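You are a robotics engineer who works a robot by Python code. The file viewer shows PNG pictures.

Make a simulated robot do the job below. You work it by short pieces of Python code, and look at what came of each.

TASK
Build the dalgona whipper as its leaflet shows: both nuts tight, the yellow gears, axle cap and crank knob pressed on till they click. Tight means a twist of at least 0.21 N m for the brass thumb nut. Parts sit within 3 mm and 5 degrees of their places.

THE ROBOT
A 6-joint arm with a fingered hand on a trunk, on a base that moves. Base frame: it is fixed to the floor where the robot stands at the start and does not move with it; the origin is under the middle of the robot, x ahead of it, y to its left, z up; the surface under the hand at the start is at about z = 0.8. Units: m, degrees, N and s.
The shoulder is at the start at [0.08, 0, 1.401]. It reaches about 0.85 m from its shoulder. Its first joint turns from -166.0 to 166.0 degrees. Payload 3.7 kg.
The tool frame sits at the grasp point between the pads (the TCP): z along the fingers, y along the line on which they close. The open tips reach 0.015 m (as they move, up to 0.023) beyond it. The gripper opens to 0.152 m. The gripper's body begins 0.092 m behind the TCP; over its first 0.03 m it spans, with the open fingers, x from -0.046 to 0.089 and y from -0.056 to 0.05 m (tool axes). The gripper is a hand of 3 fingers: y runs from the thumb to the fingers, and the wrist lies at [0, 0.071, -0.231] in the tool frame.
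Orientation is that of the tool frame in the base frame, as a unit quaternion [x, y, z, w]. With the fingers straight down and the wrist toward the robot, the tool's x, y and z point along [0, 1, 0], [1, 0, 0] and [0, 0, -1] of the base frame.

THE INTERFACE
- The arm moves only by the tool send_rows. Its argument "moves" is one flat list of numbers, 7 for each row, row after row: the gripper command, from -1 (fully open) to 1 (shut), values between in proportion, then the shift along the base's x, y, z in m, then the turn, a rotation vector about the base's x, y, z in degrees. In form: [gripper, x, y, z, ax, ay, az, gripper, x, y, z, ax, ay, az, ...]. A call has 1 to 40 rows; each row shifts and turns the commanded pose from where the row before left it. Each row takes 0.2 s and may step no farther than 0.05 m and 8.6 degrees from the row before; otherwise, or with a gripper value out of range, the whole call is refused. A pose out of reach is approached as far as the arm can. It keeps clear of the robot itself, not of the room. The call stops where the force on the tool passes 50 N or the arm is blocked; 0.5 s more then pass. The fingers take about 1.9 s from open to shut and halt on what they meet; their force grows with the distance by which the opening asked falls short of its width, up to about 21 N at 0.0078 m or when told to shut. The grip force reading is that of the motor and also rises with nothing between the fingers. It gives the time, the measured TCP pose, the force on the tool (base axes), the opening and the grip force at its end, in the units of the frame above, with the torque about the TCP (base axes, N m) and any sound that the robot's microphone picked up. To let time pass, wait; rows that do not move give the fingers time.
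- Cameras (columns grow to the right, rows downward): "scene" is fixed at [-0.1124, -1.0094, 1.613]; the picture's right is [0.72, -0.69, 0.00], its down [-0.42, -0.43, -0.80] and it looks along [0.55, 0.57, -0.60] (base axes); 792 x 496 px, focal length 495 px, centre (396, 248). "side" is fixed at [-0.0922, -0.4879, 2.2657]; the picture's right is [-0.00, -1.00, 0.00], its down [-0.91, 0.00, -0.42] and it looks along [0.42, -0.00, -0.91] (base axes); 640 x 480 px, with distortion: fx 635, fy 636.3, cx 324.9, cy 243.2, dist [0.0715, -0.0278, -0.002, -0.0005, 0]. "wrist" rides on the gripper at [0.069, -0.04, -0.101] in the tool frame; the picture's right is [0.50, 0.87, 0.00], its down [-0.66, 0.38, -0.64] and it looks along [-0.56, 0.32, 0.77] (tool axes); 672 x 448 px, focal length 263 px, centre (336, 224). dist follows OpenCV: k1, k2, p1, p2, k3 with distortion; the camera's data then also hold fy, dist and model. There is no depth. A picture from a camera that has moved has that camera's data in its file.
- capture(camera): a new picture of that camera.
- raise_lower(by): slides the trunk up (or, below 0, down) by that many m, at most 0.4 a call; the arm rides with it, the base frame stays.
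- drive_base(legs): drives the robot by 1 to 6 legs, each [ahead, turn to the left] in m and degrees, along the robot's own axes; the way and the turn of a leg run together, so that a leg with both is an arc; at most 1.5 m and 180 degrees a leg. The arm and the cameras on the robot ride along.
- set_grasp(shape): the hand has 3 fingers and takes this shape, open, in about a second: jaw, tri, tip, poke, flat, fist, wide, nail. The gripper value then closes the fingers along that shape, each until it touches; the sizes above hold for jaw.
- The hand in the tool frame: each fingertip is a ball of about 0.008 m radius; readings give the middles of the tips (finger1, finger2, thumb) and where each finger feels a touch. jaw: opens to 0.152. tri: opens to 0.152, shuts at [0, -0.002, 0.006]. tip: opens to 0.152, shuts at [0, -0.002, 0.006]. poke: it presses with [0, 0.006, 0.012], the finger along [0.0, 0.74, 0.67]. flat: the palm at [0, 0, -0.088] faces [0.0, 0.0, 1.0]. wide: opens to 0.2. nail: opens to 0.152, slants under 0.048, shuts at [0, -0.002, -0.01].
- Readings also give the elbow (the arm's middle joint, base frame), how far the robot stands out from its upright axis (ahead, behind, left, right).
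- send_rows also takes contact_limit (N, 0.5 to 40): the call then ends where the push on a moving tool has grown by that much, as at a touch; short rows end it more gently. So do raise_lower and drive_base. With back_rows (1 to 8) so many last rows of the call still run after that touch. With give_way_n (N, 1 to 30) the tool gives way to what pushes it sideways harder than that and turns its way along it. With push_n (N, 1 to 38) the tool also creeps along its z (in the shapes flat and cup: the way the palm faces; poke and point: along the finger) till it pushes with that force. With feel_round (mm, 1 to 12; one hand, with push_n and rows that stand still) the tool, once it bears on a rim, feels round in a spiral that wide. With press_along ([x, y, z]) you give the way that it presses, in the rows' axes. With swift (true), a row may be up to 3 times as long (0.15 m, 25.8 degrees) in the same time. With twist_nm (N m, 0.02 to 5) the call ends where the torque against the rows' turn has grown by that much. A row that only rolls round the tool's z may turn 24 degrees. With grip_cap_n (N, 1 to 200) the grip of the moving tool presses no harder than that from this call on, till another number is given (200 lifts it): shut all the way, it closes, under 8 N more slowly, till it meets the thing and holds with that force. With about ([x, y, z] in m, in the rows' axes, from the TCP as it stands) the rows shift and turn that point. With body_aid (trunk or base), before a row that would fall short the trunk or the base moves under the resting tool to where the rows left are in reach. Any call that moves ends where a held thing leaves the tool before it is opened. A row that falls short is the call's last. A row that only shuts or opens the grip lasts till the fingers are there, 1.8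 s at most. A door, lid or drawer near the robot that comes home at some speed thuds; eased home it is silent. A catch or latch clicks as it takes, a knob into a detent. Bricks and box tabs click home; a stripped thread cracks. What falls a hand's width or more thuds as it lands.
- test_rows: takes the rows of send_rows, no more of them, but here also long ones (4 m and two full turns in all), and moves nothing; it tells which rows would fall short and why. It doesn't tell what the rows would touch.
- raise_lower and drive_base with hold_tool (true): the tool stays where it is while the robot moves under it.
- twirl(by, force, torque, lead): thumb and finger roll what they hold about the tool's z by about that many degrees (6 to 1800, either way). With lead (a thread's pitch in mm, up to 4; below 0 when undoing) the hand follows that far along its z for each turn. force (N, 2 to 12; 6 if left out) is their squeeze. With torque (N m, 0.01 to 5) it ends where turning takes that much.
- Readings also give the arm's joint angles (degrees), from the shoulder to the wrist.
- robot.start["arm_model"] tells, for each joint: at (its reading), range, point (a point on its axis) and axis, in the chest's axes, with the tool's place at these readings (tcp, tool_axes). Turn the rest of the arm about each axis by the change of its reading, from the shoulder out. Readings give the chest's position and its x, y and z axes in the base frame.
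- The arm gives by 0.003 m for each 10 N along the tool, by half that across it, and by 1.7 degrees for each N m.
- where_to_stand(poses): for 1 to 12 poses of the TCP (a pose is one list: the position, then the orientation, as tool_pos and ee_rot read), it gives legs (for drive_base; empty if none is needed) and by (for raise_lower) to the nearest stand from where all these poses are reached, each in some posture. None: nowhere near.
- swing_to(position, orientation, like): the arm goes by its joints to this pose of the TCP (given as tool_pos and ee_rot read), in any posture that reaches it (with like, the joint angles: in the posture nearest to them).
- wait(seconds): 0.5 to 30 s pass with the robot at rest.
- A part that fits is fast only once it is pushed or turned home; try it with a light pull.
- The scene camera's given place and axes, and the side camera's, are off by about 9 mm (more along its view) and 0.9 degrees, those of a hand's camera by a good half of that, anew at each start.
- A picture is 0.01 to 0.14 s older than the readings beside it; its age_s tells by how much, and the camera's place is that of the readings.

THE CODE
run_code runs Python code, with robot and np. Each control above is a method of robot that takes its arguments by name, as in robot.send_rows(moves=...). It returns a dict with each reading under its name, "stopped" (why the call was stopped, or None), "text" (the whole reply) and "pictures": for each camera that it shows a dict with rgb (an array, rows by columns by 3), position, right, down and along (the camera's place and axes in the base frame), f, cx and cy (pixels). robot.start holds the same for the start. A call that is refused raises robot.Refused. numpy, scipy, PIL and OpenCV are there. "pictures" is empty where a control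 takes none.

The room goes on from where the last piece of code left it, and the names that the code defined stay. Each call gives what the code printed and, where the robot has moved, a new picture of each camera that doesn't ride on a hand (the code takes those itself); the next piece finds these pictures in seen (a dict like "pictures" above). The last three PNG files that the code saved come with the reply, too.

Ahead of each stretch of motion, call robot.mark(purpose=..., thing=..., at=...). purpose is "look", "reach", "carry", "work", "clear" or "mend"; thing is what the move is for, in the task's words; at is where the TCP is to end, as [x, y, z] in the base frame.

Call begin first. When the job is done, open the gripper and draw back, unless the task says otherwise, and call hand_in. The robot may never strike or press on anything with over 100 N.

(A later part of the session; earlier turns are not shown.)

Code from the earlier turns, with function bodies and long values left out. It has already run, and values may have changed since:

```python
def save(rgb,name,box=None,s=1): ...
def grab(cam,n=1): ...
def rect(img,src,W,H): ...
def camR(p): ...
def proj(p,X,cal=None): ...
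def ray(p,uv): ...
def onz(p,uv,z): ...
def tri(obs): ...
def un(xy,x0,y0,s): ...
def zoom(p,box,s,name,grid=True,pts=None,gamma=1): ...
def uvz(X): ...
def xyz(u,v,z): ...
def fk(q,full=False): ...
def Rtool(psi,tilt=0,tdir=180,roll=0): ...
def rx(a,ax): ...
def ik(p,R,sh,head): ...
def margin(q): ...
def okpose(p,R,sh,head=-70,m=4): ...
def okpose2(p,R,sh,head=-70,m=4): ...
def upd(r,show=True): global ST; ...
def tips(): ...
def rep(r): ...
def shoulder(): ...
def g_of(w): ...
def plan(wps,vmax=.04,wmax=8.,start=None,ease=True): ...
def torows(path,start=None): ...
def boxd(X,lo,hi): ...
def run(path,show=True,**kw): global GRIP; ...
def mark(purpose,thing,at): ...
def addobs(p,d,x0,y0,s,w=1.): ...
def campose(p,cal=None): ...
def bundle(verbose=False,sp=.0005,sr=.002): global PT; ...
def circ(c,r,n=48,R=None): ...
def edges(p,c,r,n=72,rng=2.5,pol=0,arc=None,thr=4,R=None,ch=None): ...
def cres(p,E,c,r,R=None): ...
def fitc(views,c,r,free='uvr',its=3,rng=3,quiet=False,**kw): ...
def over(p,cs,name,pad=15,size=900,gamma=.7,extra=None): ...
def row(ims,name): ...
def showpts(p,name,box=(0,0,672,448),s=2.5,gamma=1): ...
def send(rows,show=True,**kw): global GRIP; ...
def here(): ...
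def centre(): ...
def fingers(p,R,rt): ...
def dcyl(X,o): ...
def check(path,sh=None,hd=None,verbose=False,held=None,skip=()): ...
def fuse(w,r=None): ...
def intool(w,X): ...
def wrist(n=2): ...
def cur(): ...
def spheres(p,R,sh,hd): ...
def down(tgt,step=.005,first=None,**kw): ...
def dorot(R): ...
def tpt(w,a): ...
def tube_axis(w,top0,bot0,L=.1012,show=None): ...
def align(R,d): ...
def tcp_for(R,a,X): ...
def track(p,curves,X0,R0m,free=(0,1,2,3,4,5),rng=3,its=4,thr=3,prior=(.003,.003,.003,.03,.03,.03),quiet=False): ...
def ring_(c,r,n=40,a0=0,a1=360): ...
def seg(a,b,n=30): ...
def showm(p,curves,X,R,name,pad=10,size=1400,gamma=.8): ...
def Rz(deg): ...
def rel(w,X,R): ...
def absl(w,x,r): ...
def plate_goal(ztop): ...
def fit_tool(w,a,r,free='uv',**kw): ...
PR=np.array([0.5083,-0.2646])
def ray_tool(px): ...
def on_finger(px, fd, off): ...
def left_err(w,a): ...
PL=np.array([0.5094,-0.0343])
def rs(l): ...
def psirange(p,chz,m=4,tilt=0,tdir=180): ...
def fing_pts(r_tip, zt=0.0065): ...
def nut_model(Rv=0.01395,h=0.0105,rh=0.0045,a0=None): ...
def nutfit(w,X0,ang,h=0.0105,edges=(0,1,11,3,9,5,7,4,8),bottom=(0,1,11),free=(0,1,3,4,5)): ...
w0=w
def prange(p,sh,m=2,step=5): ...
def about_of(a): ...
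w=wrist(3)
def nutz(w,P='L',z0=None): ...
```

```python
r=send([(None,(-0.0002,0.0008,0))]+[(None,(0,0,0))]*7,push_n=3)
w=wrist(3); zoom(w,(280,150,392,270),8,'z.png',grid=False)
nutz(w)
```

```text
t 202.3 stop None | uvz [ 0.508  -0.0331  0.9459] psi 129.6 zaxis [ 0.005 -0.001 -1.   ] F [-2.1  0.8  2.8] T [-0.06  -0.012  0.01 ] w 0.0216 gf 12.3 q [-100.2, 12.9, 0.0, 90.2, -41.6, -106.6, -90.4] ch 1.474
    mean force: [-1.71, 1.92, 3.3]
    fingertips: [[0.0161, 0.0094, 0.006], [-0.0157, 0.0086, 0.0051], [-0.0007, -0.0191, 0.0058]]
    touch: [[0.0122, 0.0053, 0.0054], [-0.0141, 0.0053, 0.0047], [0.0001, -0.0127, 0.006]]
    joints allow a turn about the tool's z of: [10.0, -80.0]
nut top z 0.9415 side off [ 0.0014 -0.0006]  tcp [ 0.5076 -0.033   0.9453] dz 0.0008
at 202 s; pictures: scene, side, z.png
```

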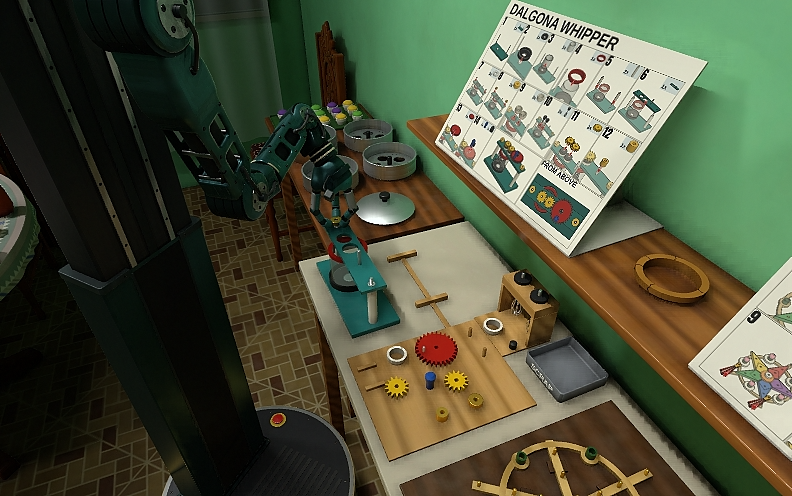

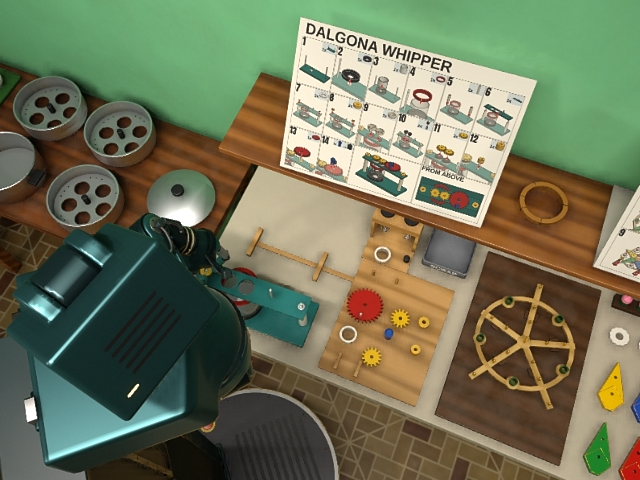

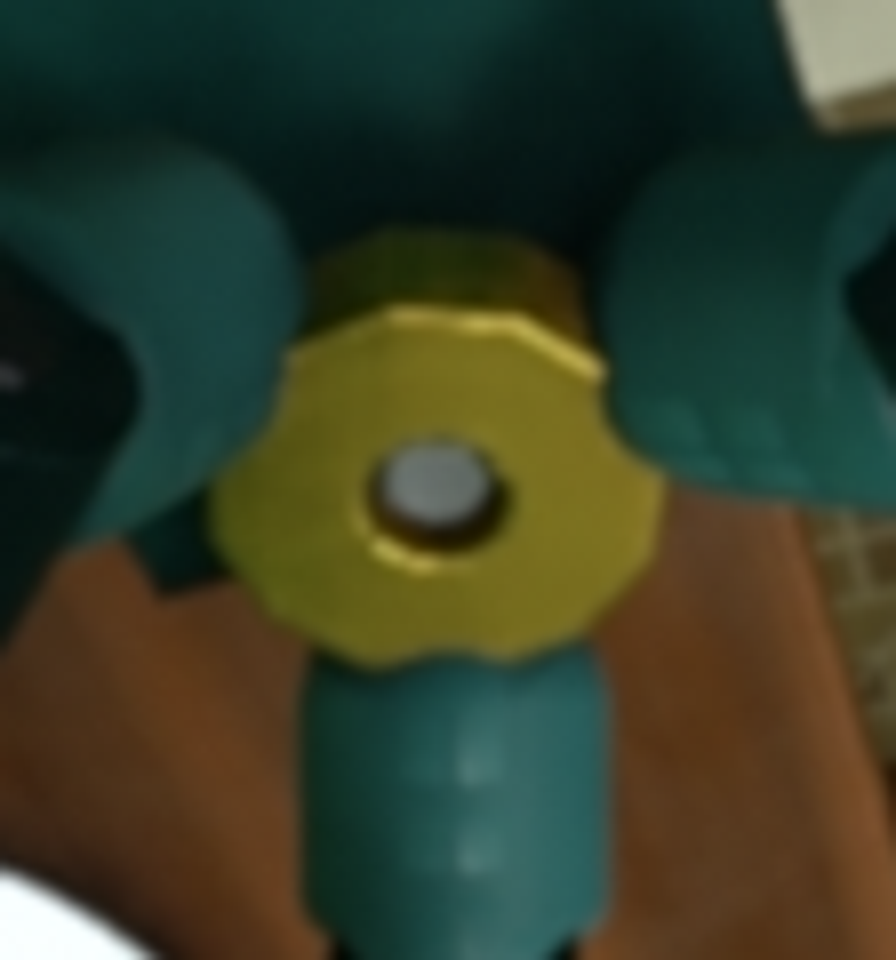

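```python
w0=w
r=robot.twirl(by=360,force=8,torque=0.15,lead=2.0)
upd(r); print(r['text'][-500:])
w=wrist(3); zoom(w,(280,150,392,270),8,'z.png',grid=False)
nutz(w)
```

```text
t 263.9 stop None | uvz [ 0.5089 -0.0339  0.9409] psi 158.3 zaxis [ 0.007  0.018 -1.   ] F [ 0.6 -0.2  0.7] T [-0.021 -0.029  0.02 ] w 0.0303 gf 0.1 q [-99.3, 6.4, 0.0, 98.4, -37.1, -88.9, -113.2] ch 1.475
    mean force: [0.29, -0.09, -0.83]
    fingertips: [[0.0213, 0.0122, 0.0062], [-0.0208, 0.0119, 0.0071], [-0.0004, -0.0249, 0.0059]]
    fingers rolled: 360.0
    strokes: 8
ce: 0.1
shape: tip
fingertips: [[0.0213, 0.0122, 0.0062], [-0.0208, 0.0119, 0.0071], [-0.0004, -0.0249, 0.0059]]
joint angles: [-99.3, 6.4, 0.0, 98.4, -37.1, -88.9, -113.2]
elbow: [0.1787, -0.2908, 1.1411]
trunk travel left (down, up): [-0.835, 0.005]
robot x, y, heading: [0.0888, -0.2521, -70.9]
stands out: [0.268, 0.268, 0.417, 0.304]
chest position: [0.0895, -0.2527, 1.4749]
chest axes: [[0.3342, -0.9425, 0.0], [0.9425, 0.3342, -0.0001], [0.0001, 0.0001, 1.0]]
fingers rolled: 360.0
strokes: 8
nut top z 0.9391 side off [-0.0003 -0.    ]  tcp [ 0.5087 -0.0338  0.942 ] dz 0.0007
at 264 s; pictures: scene, side, z.png
```

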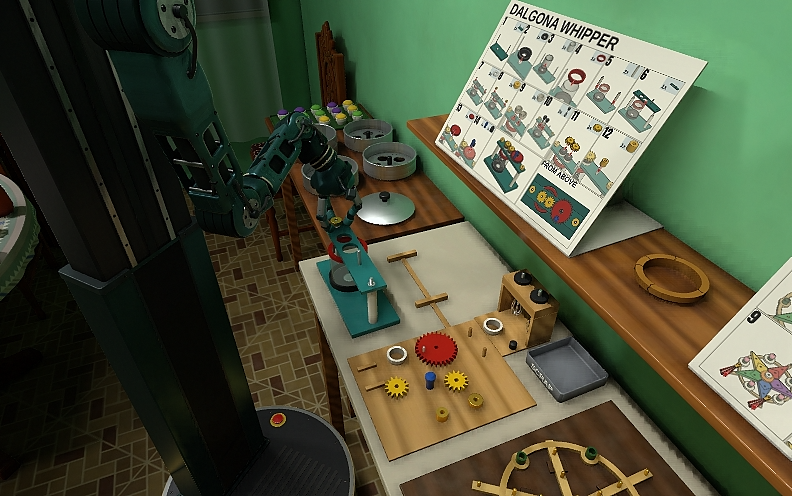

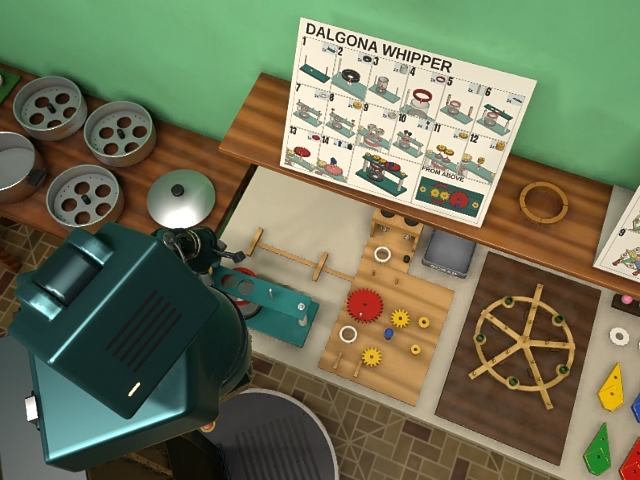

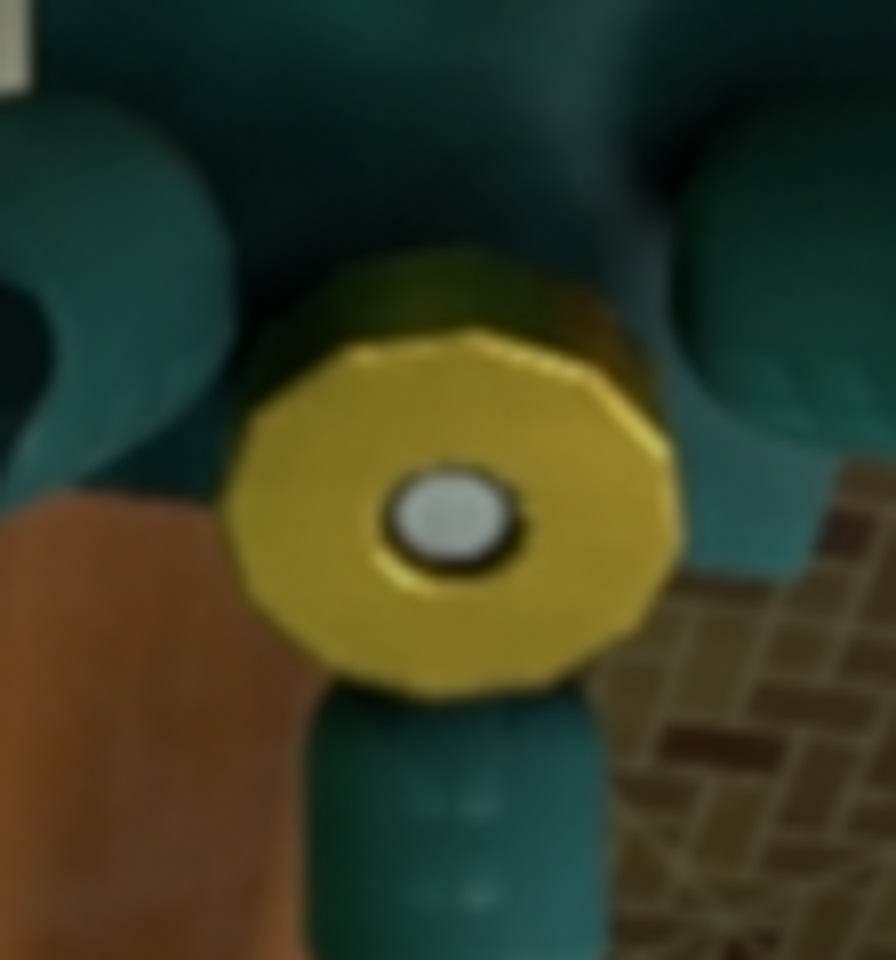

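```python
def psi_now():
    y=uvz(cur()[1][:,1]); return np.degrees(np.arctan2(y[1],y[0]))%360
def level_vec():
    z=uvz(cur()[1][:,2]); ax=np.cross(z,[0,0,-1.0]); return np.degrees(ax)
print(psi_now(),level_vec())
mv=[]
for k in range(3): mv+=[g_of(0.033),0,0,0,0,0,15.5]
t=robot.test_rows(moves=mv); print(t['text'][:600])
```

```text
158.31933707396473 [-1.0481  0.3717  0.    ]
every row is in reach
fingertips at the last pose, as now bent (base frame): [[0.453, -0.232, 0.935], [0.45, -0.19, 0.935], [0.488, -0.208, 0.936]]
at 264 s; pictures: scene, side
```

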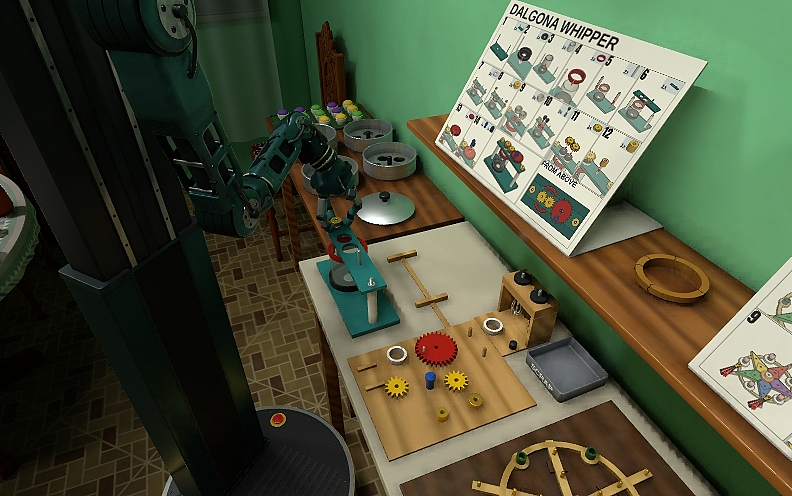

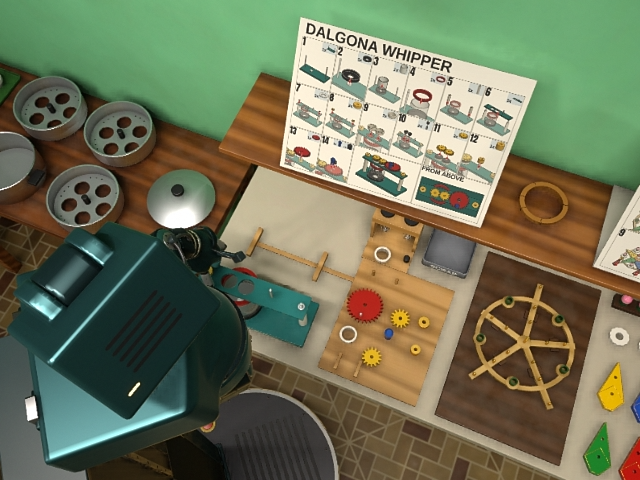

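```python
gO=g_of(0.033)
lv=level_vec()*0.85
r=send([(gO,(0,0,0),(lv[0],lv[1],7.5))]+[(gO,(0,0,0),(0,0,13))]*3+[(1,(0,0,0))],grip_cap_n=9)
r=send([(1,(0,0,-0.00004),(0,0,-13.3))]*6,twist_nm=0.1)
w=wrist(2); zoom(w,(280,150,392,270),8,'z.png',grid=False)
nutz(w)
```

```text
t 265.9 stop None | uvz [ 0.5078 -0.0341  0.9412] psi -155.2 zaxis [ 0.002 -0.005 -1.   ] F [ 0.5 -0.5 -0.9] T [-0.035  0.008 -0.01 ] w 0.0222 gf 9.6 q [-92.7, 0.5, 0.0, 105.3, -12.6, -67.8, -161.3] ch 1.475
    fingertips: [[0.0168, 0.0101, 0.006], [-0.0152, 0.009, 0.0058], [0.0003, -0.0197, 0.0059]]
    touch: [[0.0119, 0.0085, 0.0066], [-0.0118, 0.0063, 0.0059], [-0.0013, -0.0145, 0.0064]]
    joints allow a turn about the tool's z of: [90.0, 0.0]
t 267.6 stop None | uvz [ 0.5083 -0.0339  0.9411] psi 124.6 zaxis [ 0.001 -0.006 -1.   ] F [0.6 0.2 0.3] T [-0.013  0.006  0.03 ] w 0.0215 gf 7.2 q [-100.0, 14.1, 0.0, 87.7, -41.2, -108.9, -86.0] ch 1.475
    fingertips: [[0.0168, 0.0101, 0.006], [-0.0152, 0.009, 0.0058], [0.0003, -0.0197, 0.0059]]
    touch: [[0.0111, 0.0082, 0.0067], [-0.0112, 0.0063, 0.0055], [-0.0002, -0.0134, 0.0063]]
    joints allow a turn about the tool's z of: [10.0, -80.0]
nut top z 0.9390 side off [ 0.0004 -0.0002]  tcp [ 0.509  -0.034   0.9415] dz 0.0012
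at 268 s; pictures: scene, side, z.png
```

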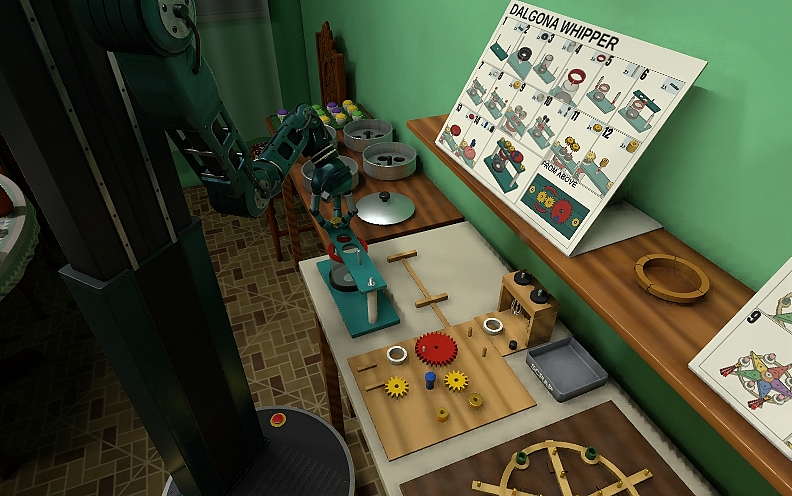

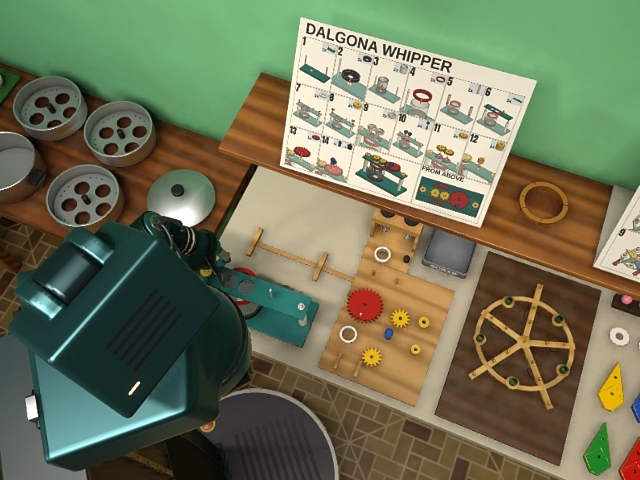

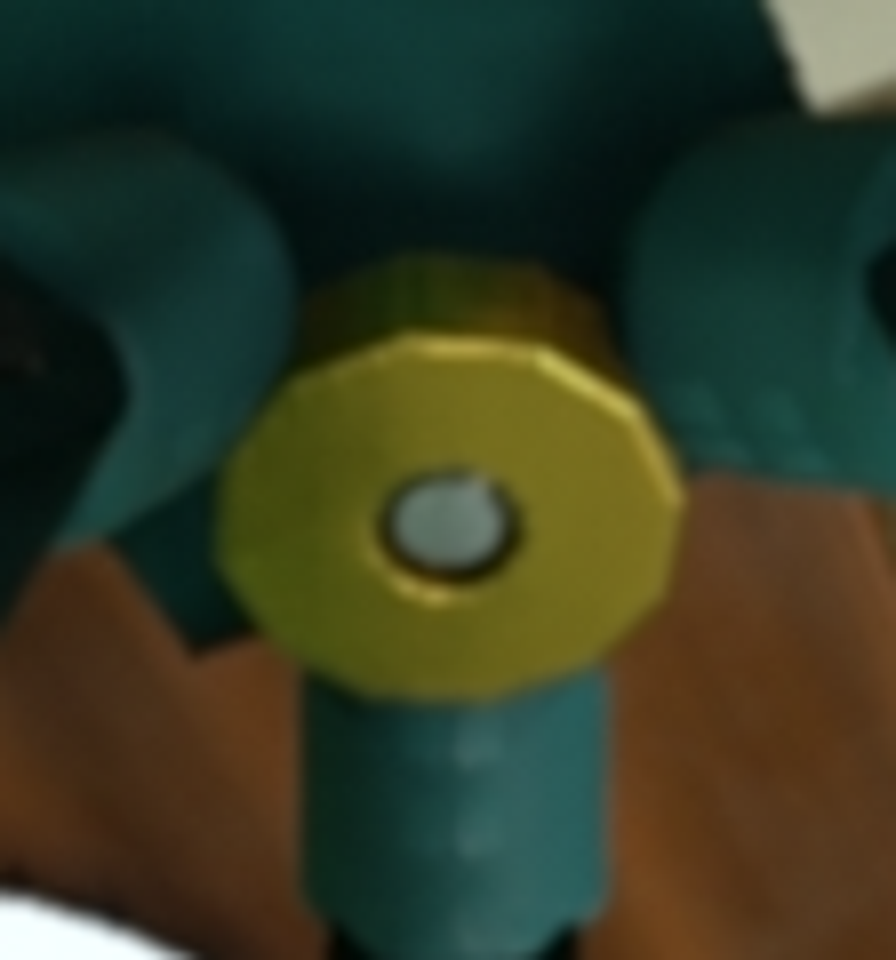

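```python
def stroke(hi,lo,cap=9,tw=0.1,rate=13.4,dz=0.0,d=(0,0),show=False):
    a=hi-psi_now(); n=int(np.ceil(abs(a)/21))
    r=send([(gO,(0,0,0))]+[(gO,(d[0]/n,d[1]/n,dz/n),(0,0,a/n))]*n+[(1,(0,0,0))],show=False,grip_cap_n=cap)
    if r['stopped']: print('BACK STOP',r['stopped']); return r,'back'
    p1=psi_now(); F1=np.round(uvz(np.array(r['contact_force'])),1); gf=r['grip_force']
    a=lo-p1; n=int(np.ceil(abs(a)/rate))
    r=send([(1,(0,0,0),(0,0,a/n))]*n,show=False,twist_nm=tw)
    print('t %.1f psi %.1f->%.1f gf %.1f/%.1f w %.4f F %s -> %s Tz %.3f at %s %s'%(r['t'],p1,psi_now(),gf,r['grip_force'],r['grip_width'],F1,np.round(uvz(np.array(r['contact_force'])),1),r['ft_torque'][2],here(),r['stopped'] or ''), [l for l in r['text'].split('\n') if 'sound' in l.lower() or 'hear' in l.lower()])
    return r,('stop' if r['stopped'] else None)
for k in range(4):
    r,s=stroke(205,125)
    if s: break
w=wrist(2); zoom(w,(280,150,392,270),8,'z.png',grid=False)
nutz(w)
```

```text
t 272.6 psi 205.0->125.2 gf 6.0/7.6 w 0.0238 F [0.2 0.6 0. ] -> [2.  2.  1.5] Tz 0.020 at [ 0.5088 -0.0346  0.9412]  []
t 278.1 psi 205.1->124.9 gf 6.7/8.9 w 0.0230 F [0.2 0.5 0.3] -> [ 1.1  0.7 -2.5] Tz 0.060 at [ 0.509  -0.0345  0.9419]  []
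t 283.1 psi 205.0->124.5 gf 9.3/8.9 w 0.0230 F [0.6 1.4 0. ] -> [ 4.1  1.6 -0.5] Tz -0.010 at [ 0.5093 -0.034   0.9413]  []
t 288.4 psi 205.4->125.2 gf 9.0/9.1 w 0.0218 F [ 2.6  0.3 -0.2] -> [ 2.7 -0.3 -0.2] Tz 0.020 at [ 0.5084 -0.0345  0.9406]  []
nut top z 0.9392 side off [ 0.0007 -0.0003]  tcp [ 0.5083 -0.0343  0.941 ] dz 0.0005
at 288 s; pictures: scene, side, z.png
```

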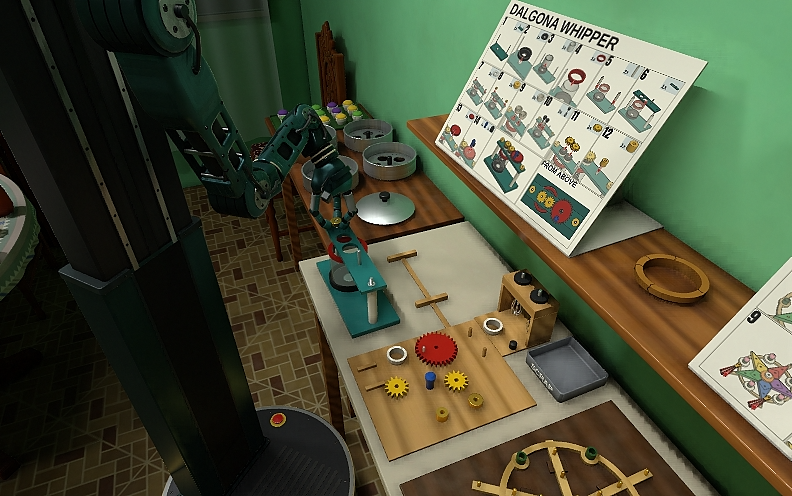

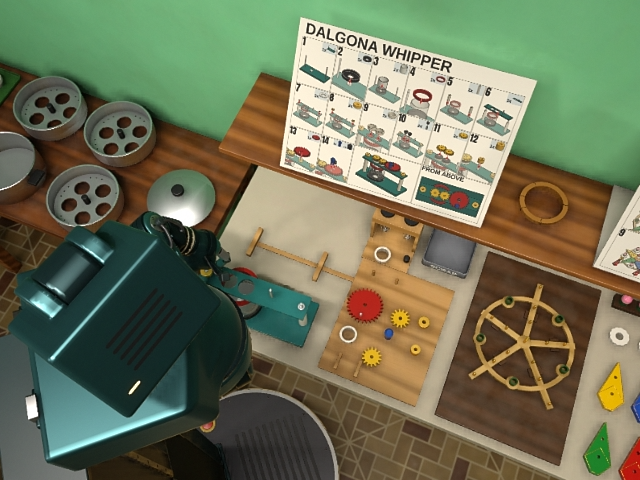

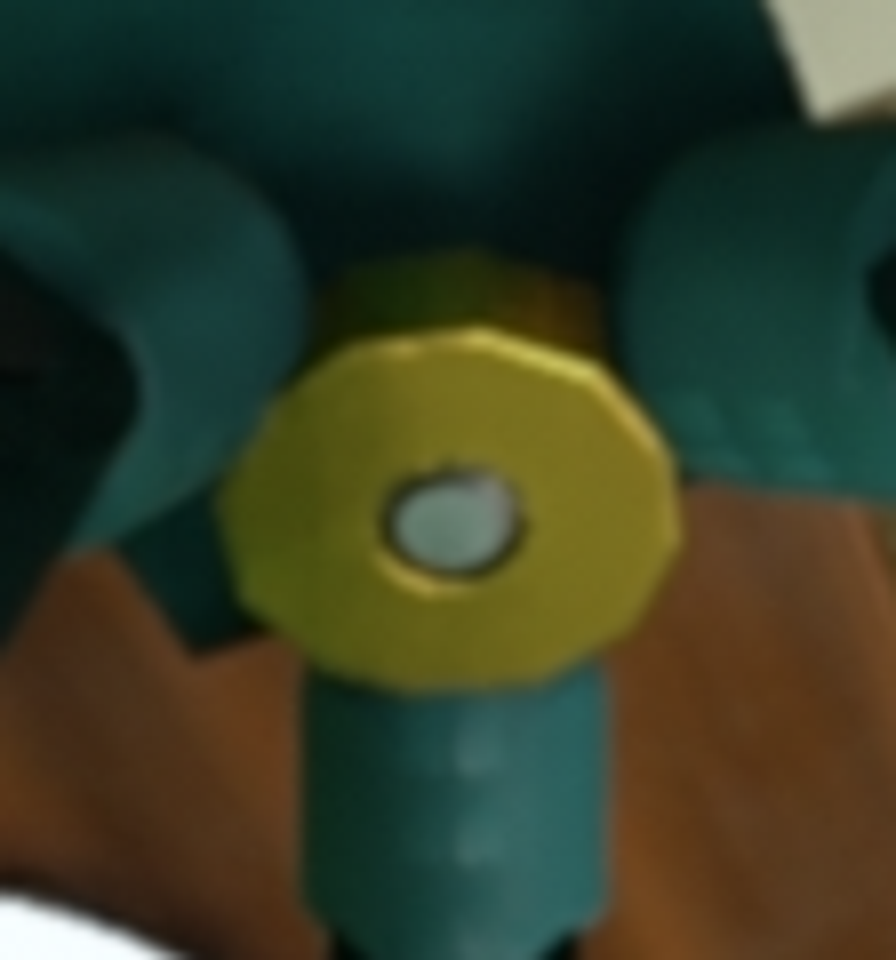

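```python
for k in range(6):
    r,s=stroke(205,125,d=(0.0006,0) if k==0 else (0,0))
    if s: break
w=wrist(2); zoom(w,(280,150,392,270),8,'z.png',grid=False)
nutz(w)
```

```text
t 293.3 psi 205.1->124.6 gf 6.5/8.7 w 0.0229 F [0.5 0.1 0. ] -> [-1.1  1.6 -0.5] Tz 0.010 at [ 0.5078 -0.0352  0.9426]  []
t 298.8 psi 205.3->124.6 gf 6.4/9.8 w 0.0216 F [-1.9  0.5  0. ] -> [ 0.9  2.9 -0.7] Tz 0.030 at [ 0.5087 -0.0335  0.9412]  []
t 304.2 psi 205.3->125.1 gf 9.1/8.8 w 0.0228 F [0.1 1.8 0.5] -> [ 0.3 -0.4 -2.1] Tz 0.030 at [ 0.5098 -0.0339  0.941 ]  []
t 309.6 psi 205.1->124.8 gf 6.3/6.7 w 0.0227 F [ 0.5  1.3 -0.2] -> [1.3 0.  0.2] Tz 0.030 at [ 0.5083 -0.035   0.9417]  []
t 314.5 psi 205.0->124.9 gf 6.6/6.5 w 0.0240 F [-0.6  0.1  0. ] -> [0.4 0.5 0.1] Tz 0.040 at [ 0.5082 -0.0345  0.9421]  []
t 319.4 psi 205.1->124.9 gf 6.0/8.9 w 0.0242 F [-0.1 -0.   0.2] -> [-1.6  2.2  0.3] Tz 0.040 at [ 0.5085 -0.0332  0.942 ]  []
nut top z 0.9382 side off [ 0. -0.]  tcp [ 0.5087 -0.0337  0.942 ] dz 0.0015
at 319 s; pictures: scene, side, z.png
```

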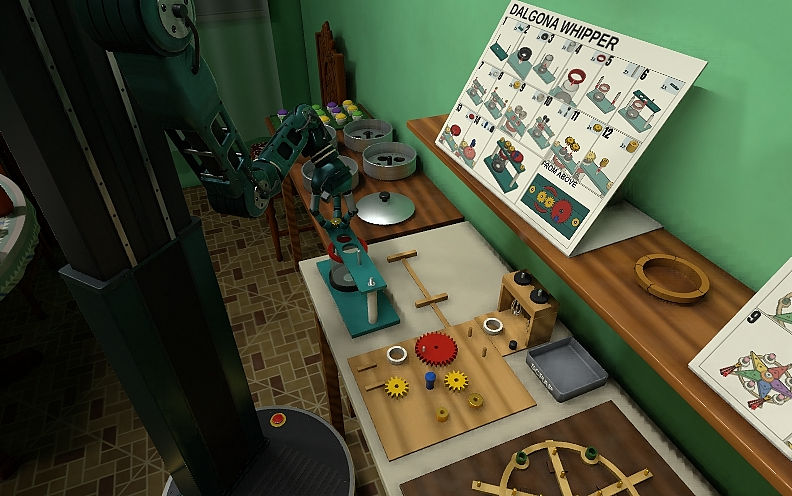

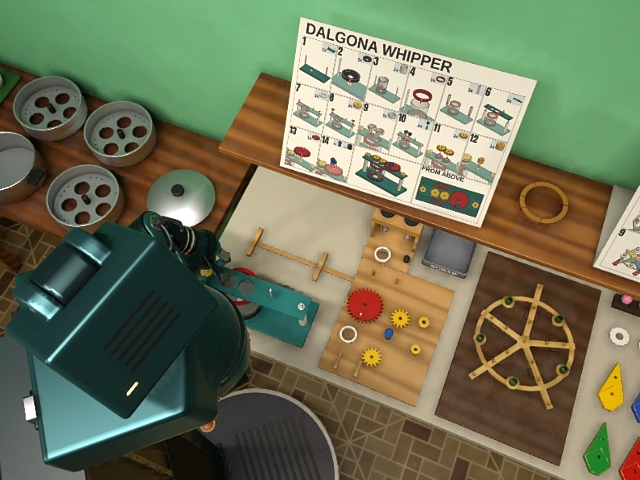

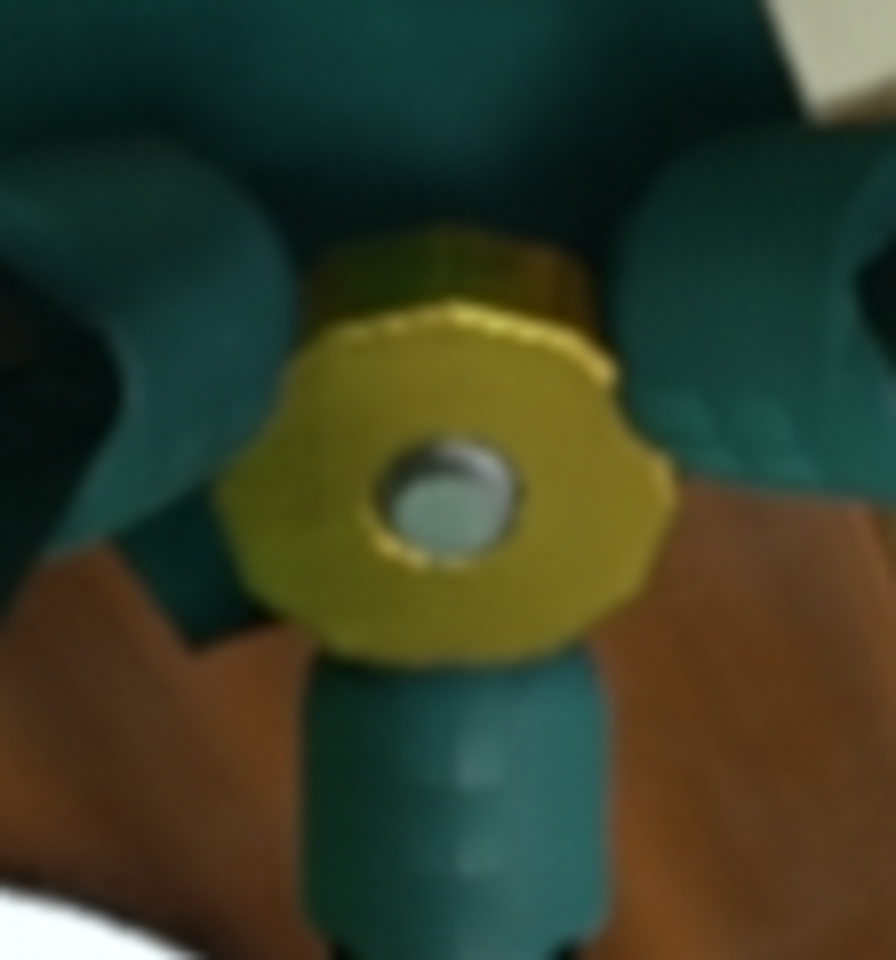

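```python
for k in range(7):
    r,s=stroke(205,125,dz=-0.001 if k==0 else 0)
    if s: break
w=wrist(2); zoom(w,(280,150,392,270),8,'z.png',grid=False)
nutz(w)
```

```text
t 324.6 psi 205.1->125.3 gf 9.3/8.7 w 0.0236 F [-0.1  1.7  0.8] -> [ 1.4  2.1 -2.5] Tz 0.020 at [ 0.5092 -0.0335  0.9411]  []
t 329.7 psi 204.6->125.1 gf 6.8/5.8 w 0.0239 F [-0.   0.9 -0.1] -> [ 0.8 -0.   0. ] Tz 0.060 at [ 0.5084 -0.0354  0.9414]  []
t 334.6 psi 205.0->124.9 gf 9.1/8.8 w 0.0239 F [-0.1 -0.8 -0.4] -> [-0.9  1.4  1.1] Tz 0.120 at [ 0.507  -0.0342  0.9422]  []
t 339.2 psi 205.1->174.7 gf 6.9/8.9 w 0.0217 F [-0.7  0.5 -0.1] -> [1.1 0.1 0.2] Tz -0.030 at [ 0.5096 -0.0346  0.9414] stopped in row 4: the torque grew by the amount asked; the commanded pose is now the measured one []
nut top z 0.9379 side off [-0.0009 -0.0004]  tcp [ 0.5095 -0.035   0.9412] dz 0.0008
at 339 s; pictures: scene, side, z.png
```

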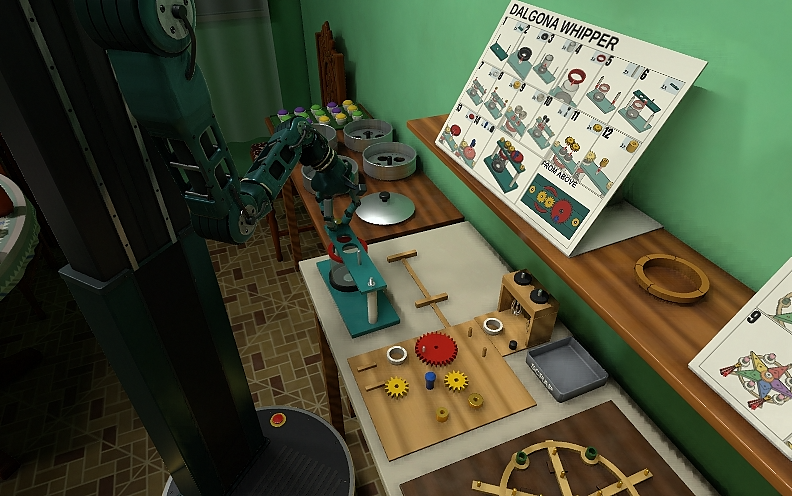

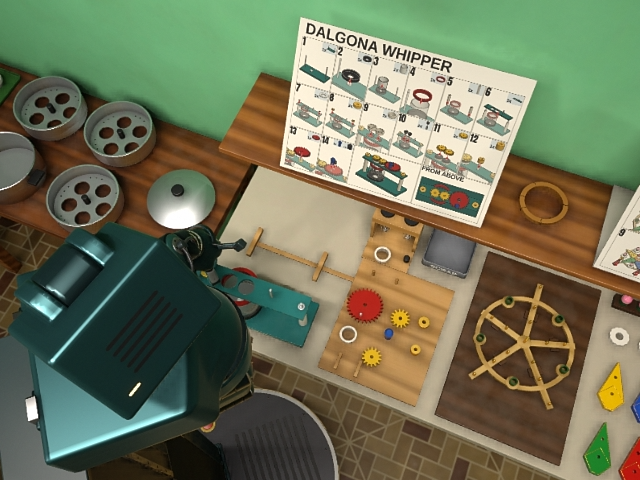

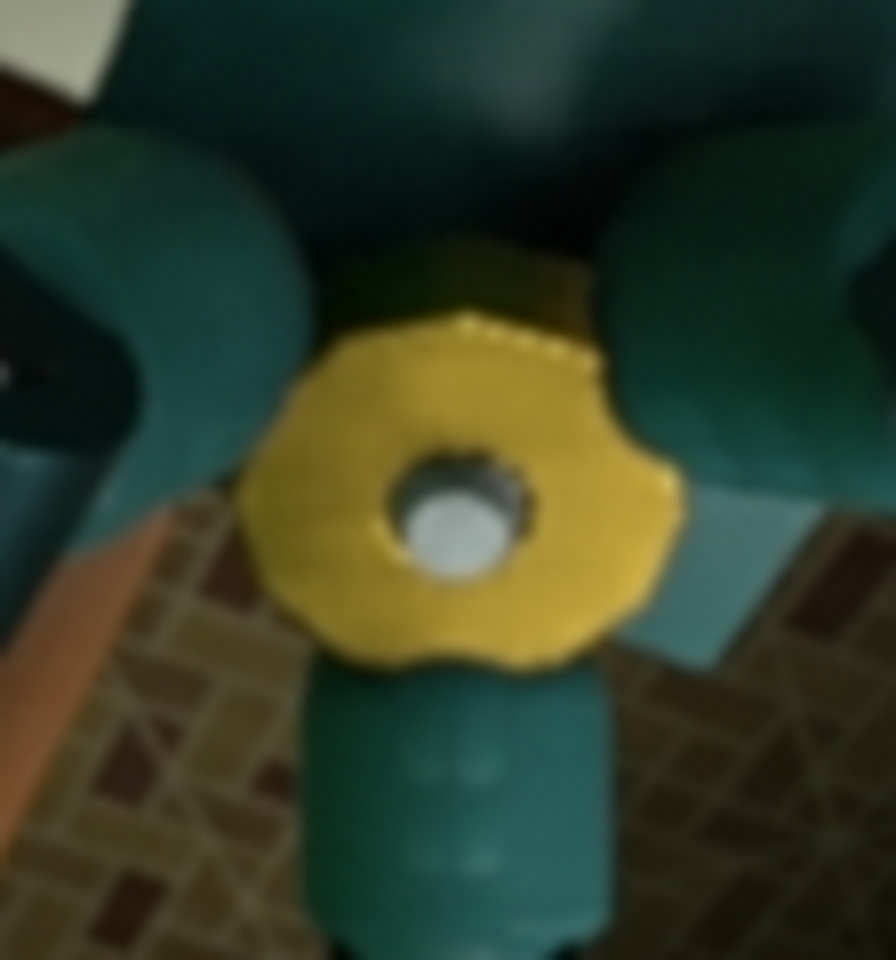

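```python
r=send([(1,(0,0,0))]*2,grip_cap_n=200)
w0=wrist(1)
r=send([(1,(0,0,0),(0,0,-2.5))]*19,twist_nm=0.27)
print(r['text'][-300:])
w=wrist(2); zoom(w,(280,150,392,270),8,'z.png',grid=False); zoom(w0,(280,150,392,270),8,'z0.png',grid=False)
nutz(w)
```

```text
t 339.8 stop None | uvz [ 0.5098 -0.0346  0.9412] psi 174.7 zaxis [ 0.001  0.002 -1.   ] F [ 1.8 -0.8 -0.4] T [ 0.015  0.016 -0.03 ] w 0.0218 gf 15.1 q [-97.9, 3.9, 0.0, 101.2, -31.7, -80.0, -128.3] ch 1.475
    mean force: [1.59, -0.24, 0.06]
    fingertips: [[0.0164, 0.0091, 0.0056], [-0.0175, 0.0099, 0.0056], [0.0002, -0.0176, 0.0052]]
    touch: [[0.0112, 0.0076, 0.0055], [-0.0118, 0.0084, 0.0061], [0.0003, -0.0123, 0.0063]]
    joints allow a turn about the tool's z of: [60.0, -30.0]
t 342.8 stop stopped in row 8: the torque grew by the amount asked; the commanded pose is now the measured one | uvz [ 0.5092 -0.037   0.9408] psi 158.4 zaxis [ 0.004 -0.004 -1.   ] F [ 1.5 -2.3 -0.2] T [-0.004  0.009  0.13 ] w 0.0218 gf 21.7 q [-99.7, 6.8, 0.0, 97.5, -37.9, -89.3, -113.4] ch 1.475
    fingertips: [[0.015, 0.0099, 0.004], [-0.0175, 0.0099, 0.0056], [0.0004, -0.017, 0.0043]]
    touch: [[0.0098, 0.007, 0.0047], [-0.0131, 0.007, 0.0052], [-0.0006, -0.0124, 0.0044]]
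    joints allow a turn about the tool's z of: [40.0, -50.0]
    stopped in row 8: the torque grew by the amount asked; the commanded pose is now the measured one
g: [0.0888, -0.2521, -70.9]
stands out: [0.268, 0.268, 0.417, 0.304]
chest position: [0.0882, -0.2522, 1.4746]
chest axes: [[0.3342, -0.9425, -0.0006], [0.9425, 0.3342, -0.0001], [0.0003, -0.0005, 1.0]]
stopped in row 8: the torque grew by the amount asked; the commanded pose is now the measured one
nut top z 0.9378 side off [-0.0006 -0.0001]  tcp [ 0.5091 -0.0369  0.9404] dz 0.0003
at 343 s; pictures: scene, side, z.png, z0.png
```

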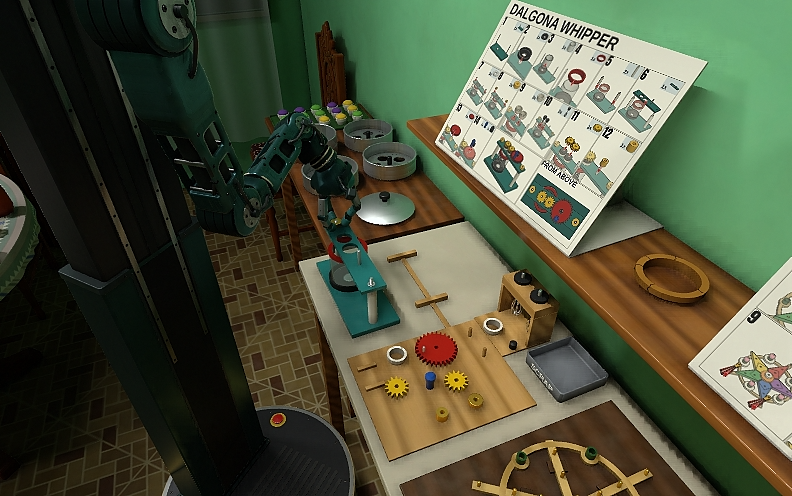

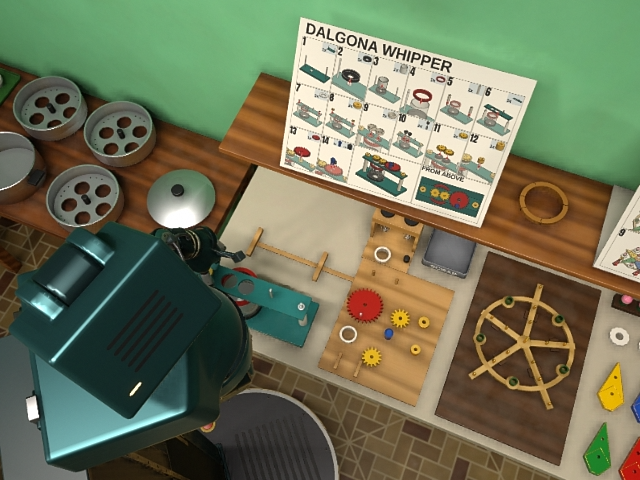

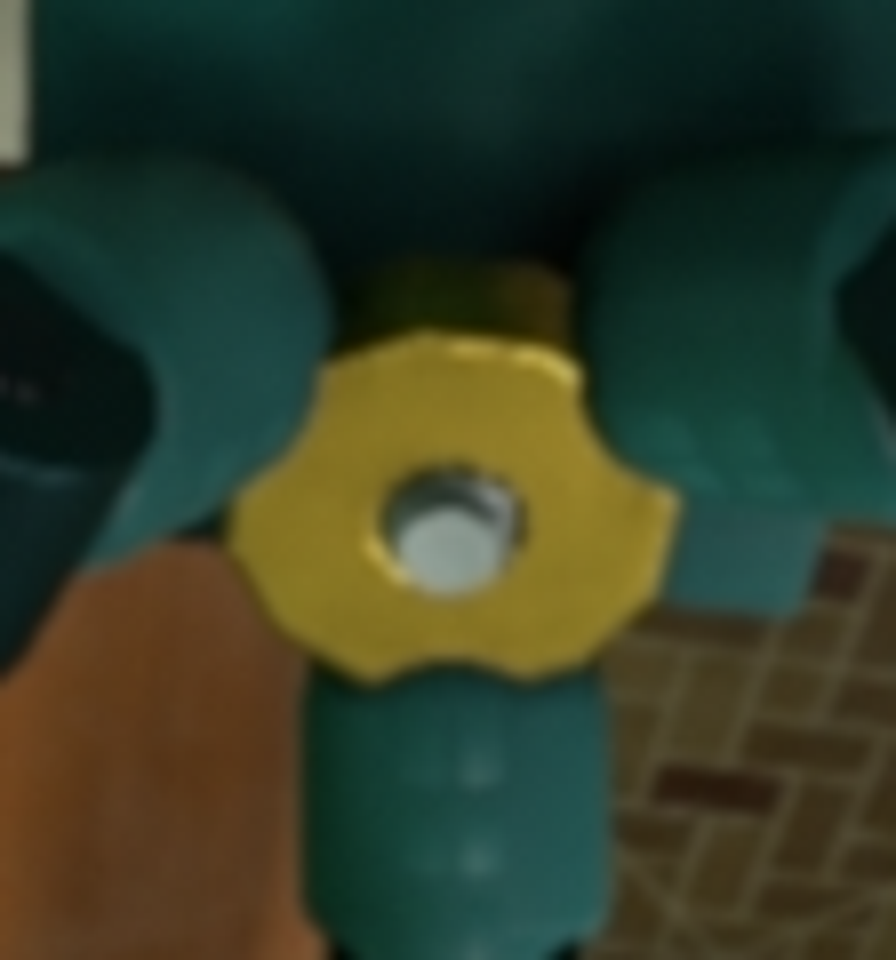

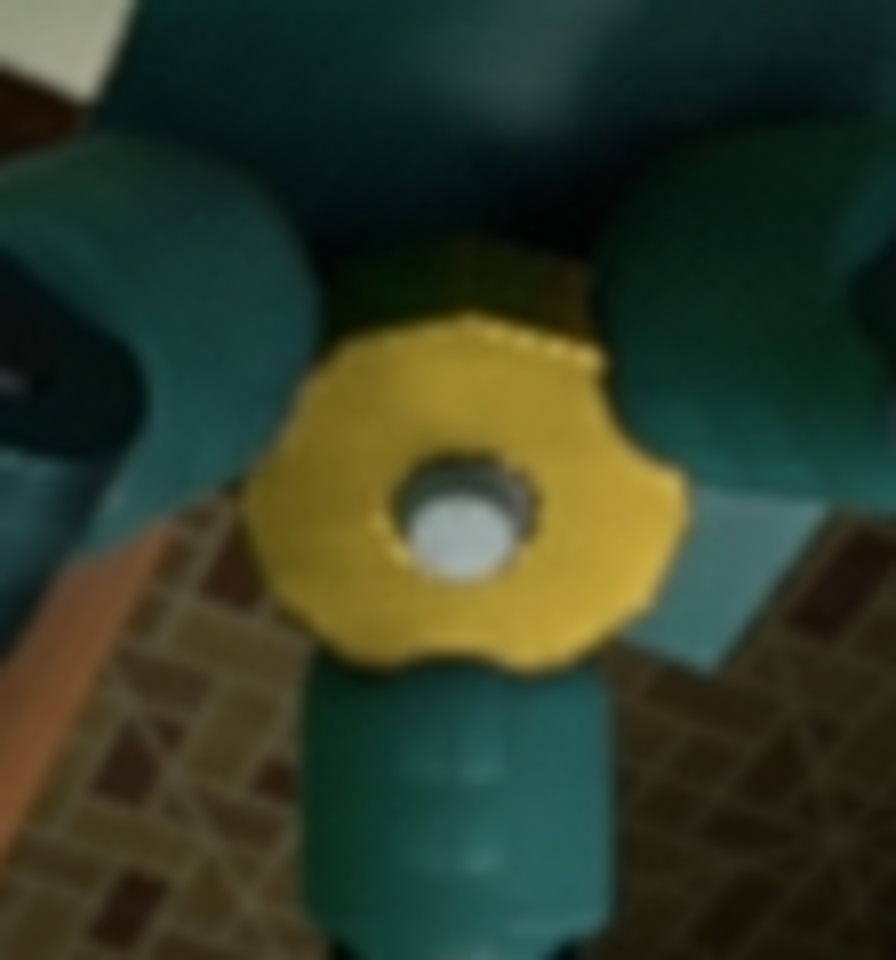

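```python
h1=fitc([w],(0.5094,-0.0878,0.9245),0.0187,free='uvz'); h2=fitc([w],(0.5094,-0.1298,h1[2]),0.0187,free='uv')
def torque(n=4):
    return np.round(np.mean([robot.capture(camera='wrist').get('ft_torque',[np.nan]*3) for _ in range(n)],axis=0),3)
print(torque())
r=send([(1,(0,0,0),(0,0,-1.5))]*3,twist_nm=0.18)
print(torque())
```

```text
fit [ 0.5096 -0.089   0.9248  0.0187] n [56] med res 0.18
fit [ 0.5095 -0.1305  0.9248  0.0187] n [13] med res 0.07
[nan nan nan]
t 343.9 stop None | uvz [ 0.509  -0.0373  0.9409] psi 153.8 zaxis [-0.    -0.003 -1.   ] F [-0.4 -2.5  0.3] T [ 0.007 -0.019  0.26 ] w 0.0217 gf 21.5 q [-99.8, 7.7, 0.0, 96.3, -38.9, -92.0, -109.6] ch 1.474
    fingertips: [[0.015, 0.0099, 0.004], [-0.0175, 0.0099, 0.0056], [0.0004, -0.017, 0.0043]]
    touch: [[0.0096, 0.0075, 0.005], [-0.0132, 0.0076, 0.006], [-0.0009, -0.0117, 0.0048]]
    joints allow a turn about the tool's z of: [40.0, -60.0]
[nan nan nan]
at 344 s; pictures: scene, side
```

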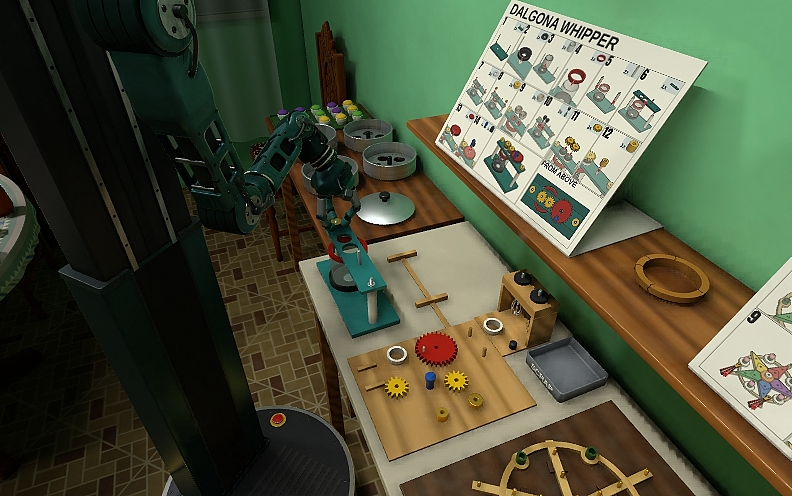

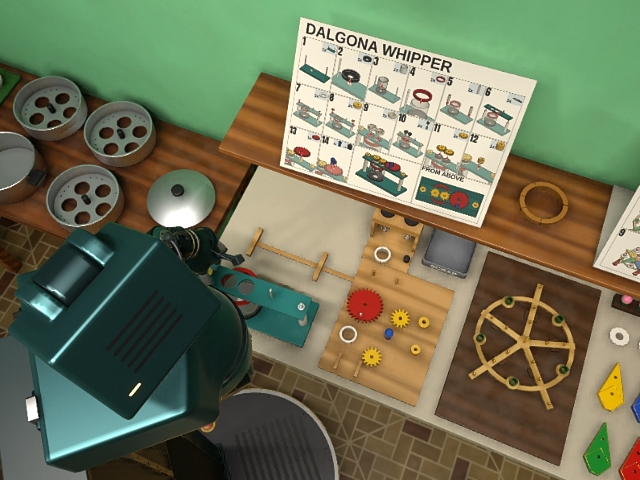

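```python
r=send([(1,(0,0,0),(0,0,-1.0))]*2,twist_nm=0.1)
r=send([(1,(0,0,0))],show=False); print(r['ft_torque'])
w=wrist(2); zoom(w,(280,150,392,270),8,'z.png',grid=False)
h1=fitc([w],(0.5094,-0.0878,0.9245),0.0187,free='uvz')
```

```text
t 344.8 stop None | uvz [ 0.5081 -0.0368  0.9413] psi 152.0 zaxis [ 0.006 -0.    -1.   ] F [ 2.  -2.  -0.2] T [ 0.051 -0.023  0.3  ] w 0.0216 gf 21.0 q [-100.0, 7.9, 0.0, 96.1, -39.3, -93.1, -108.0] ch 1.474
    fingertips: [[0.0149, 0.0078, 0.0045], [-0.0175, 0.0099, 0.0056], [0.0004, -0.017, 0.0043]]
    touch: [[0.0099, 0.0071, 0.004], [-0.0127, 0.0075, 0.0062], [-0.0015, -0.0116, 0.0047]]
    joints allow a turn about the tool's z of: [30.0, -60.0]
[-0.01, -0.01, 0.32]
fit [ 0.509  -0.0885  0.9246  0.0187] n [58] med res 0.18
at 345 s; pictures: scene, side, z.png
```

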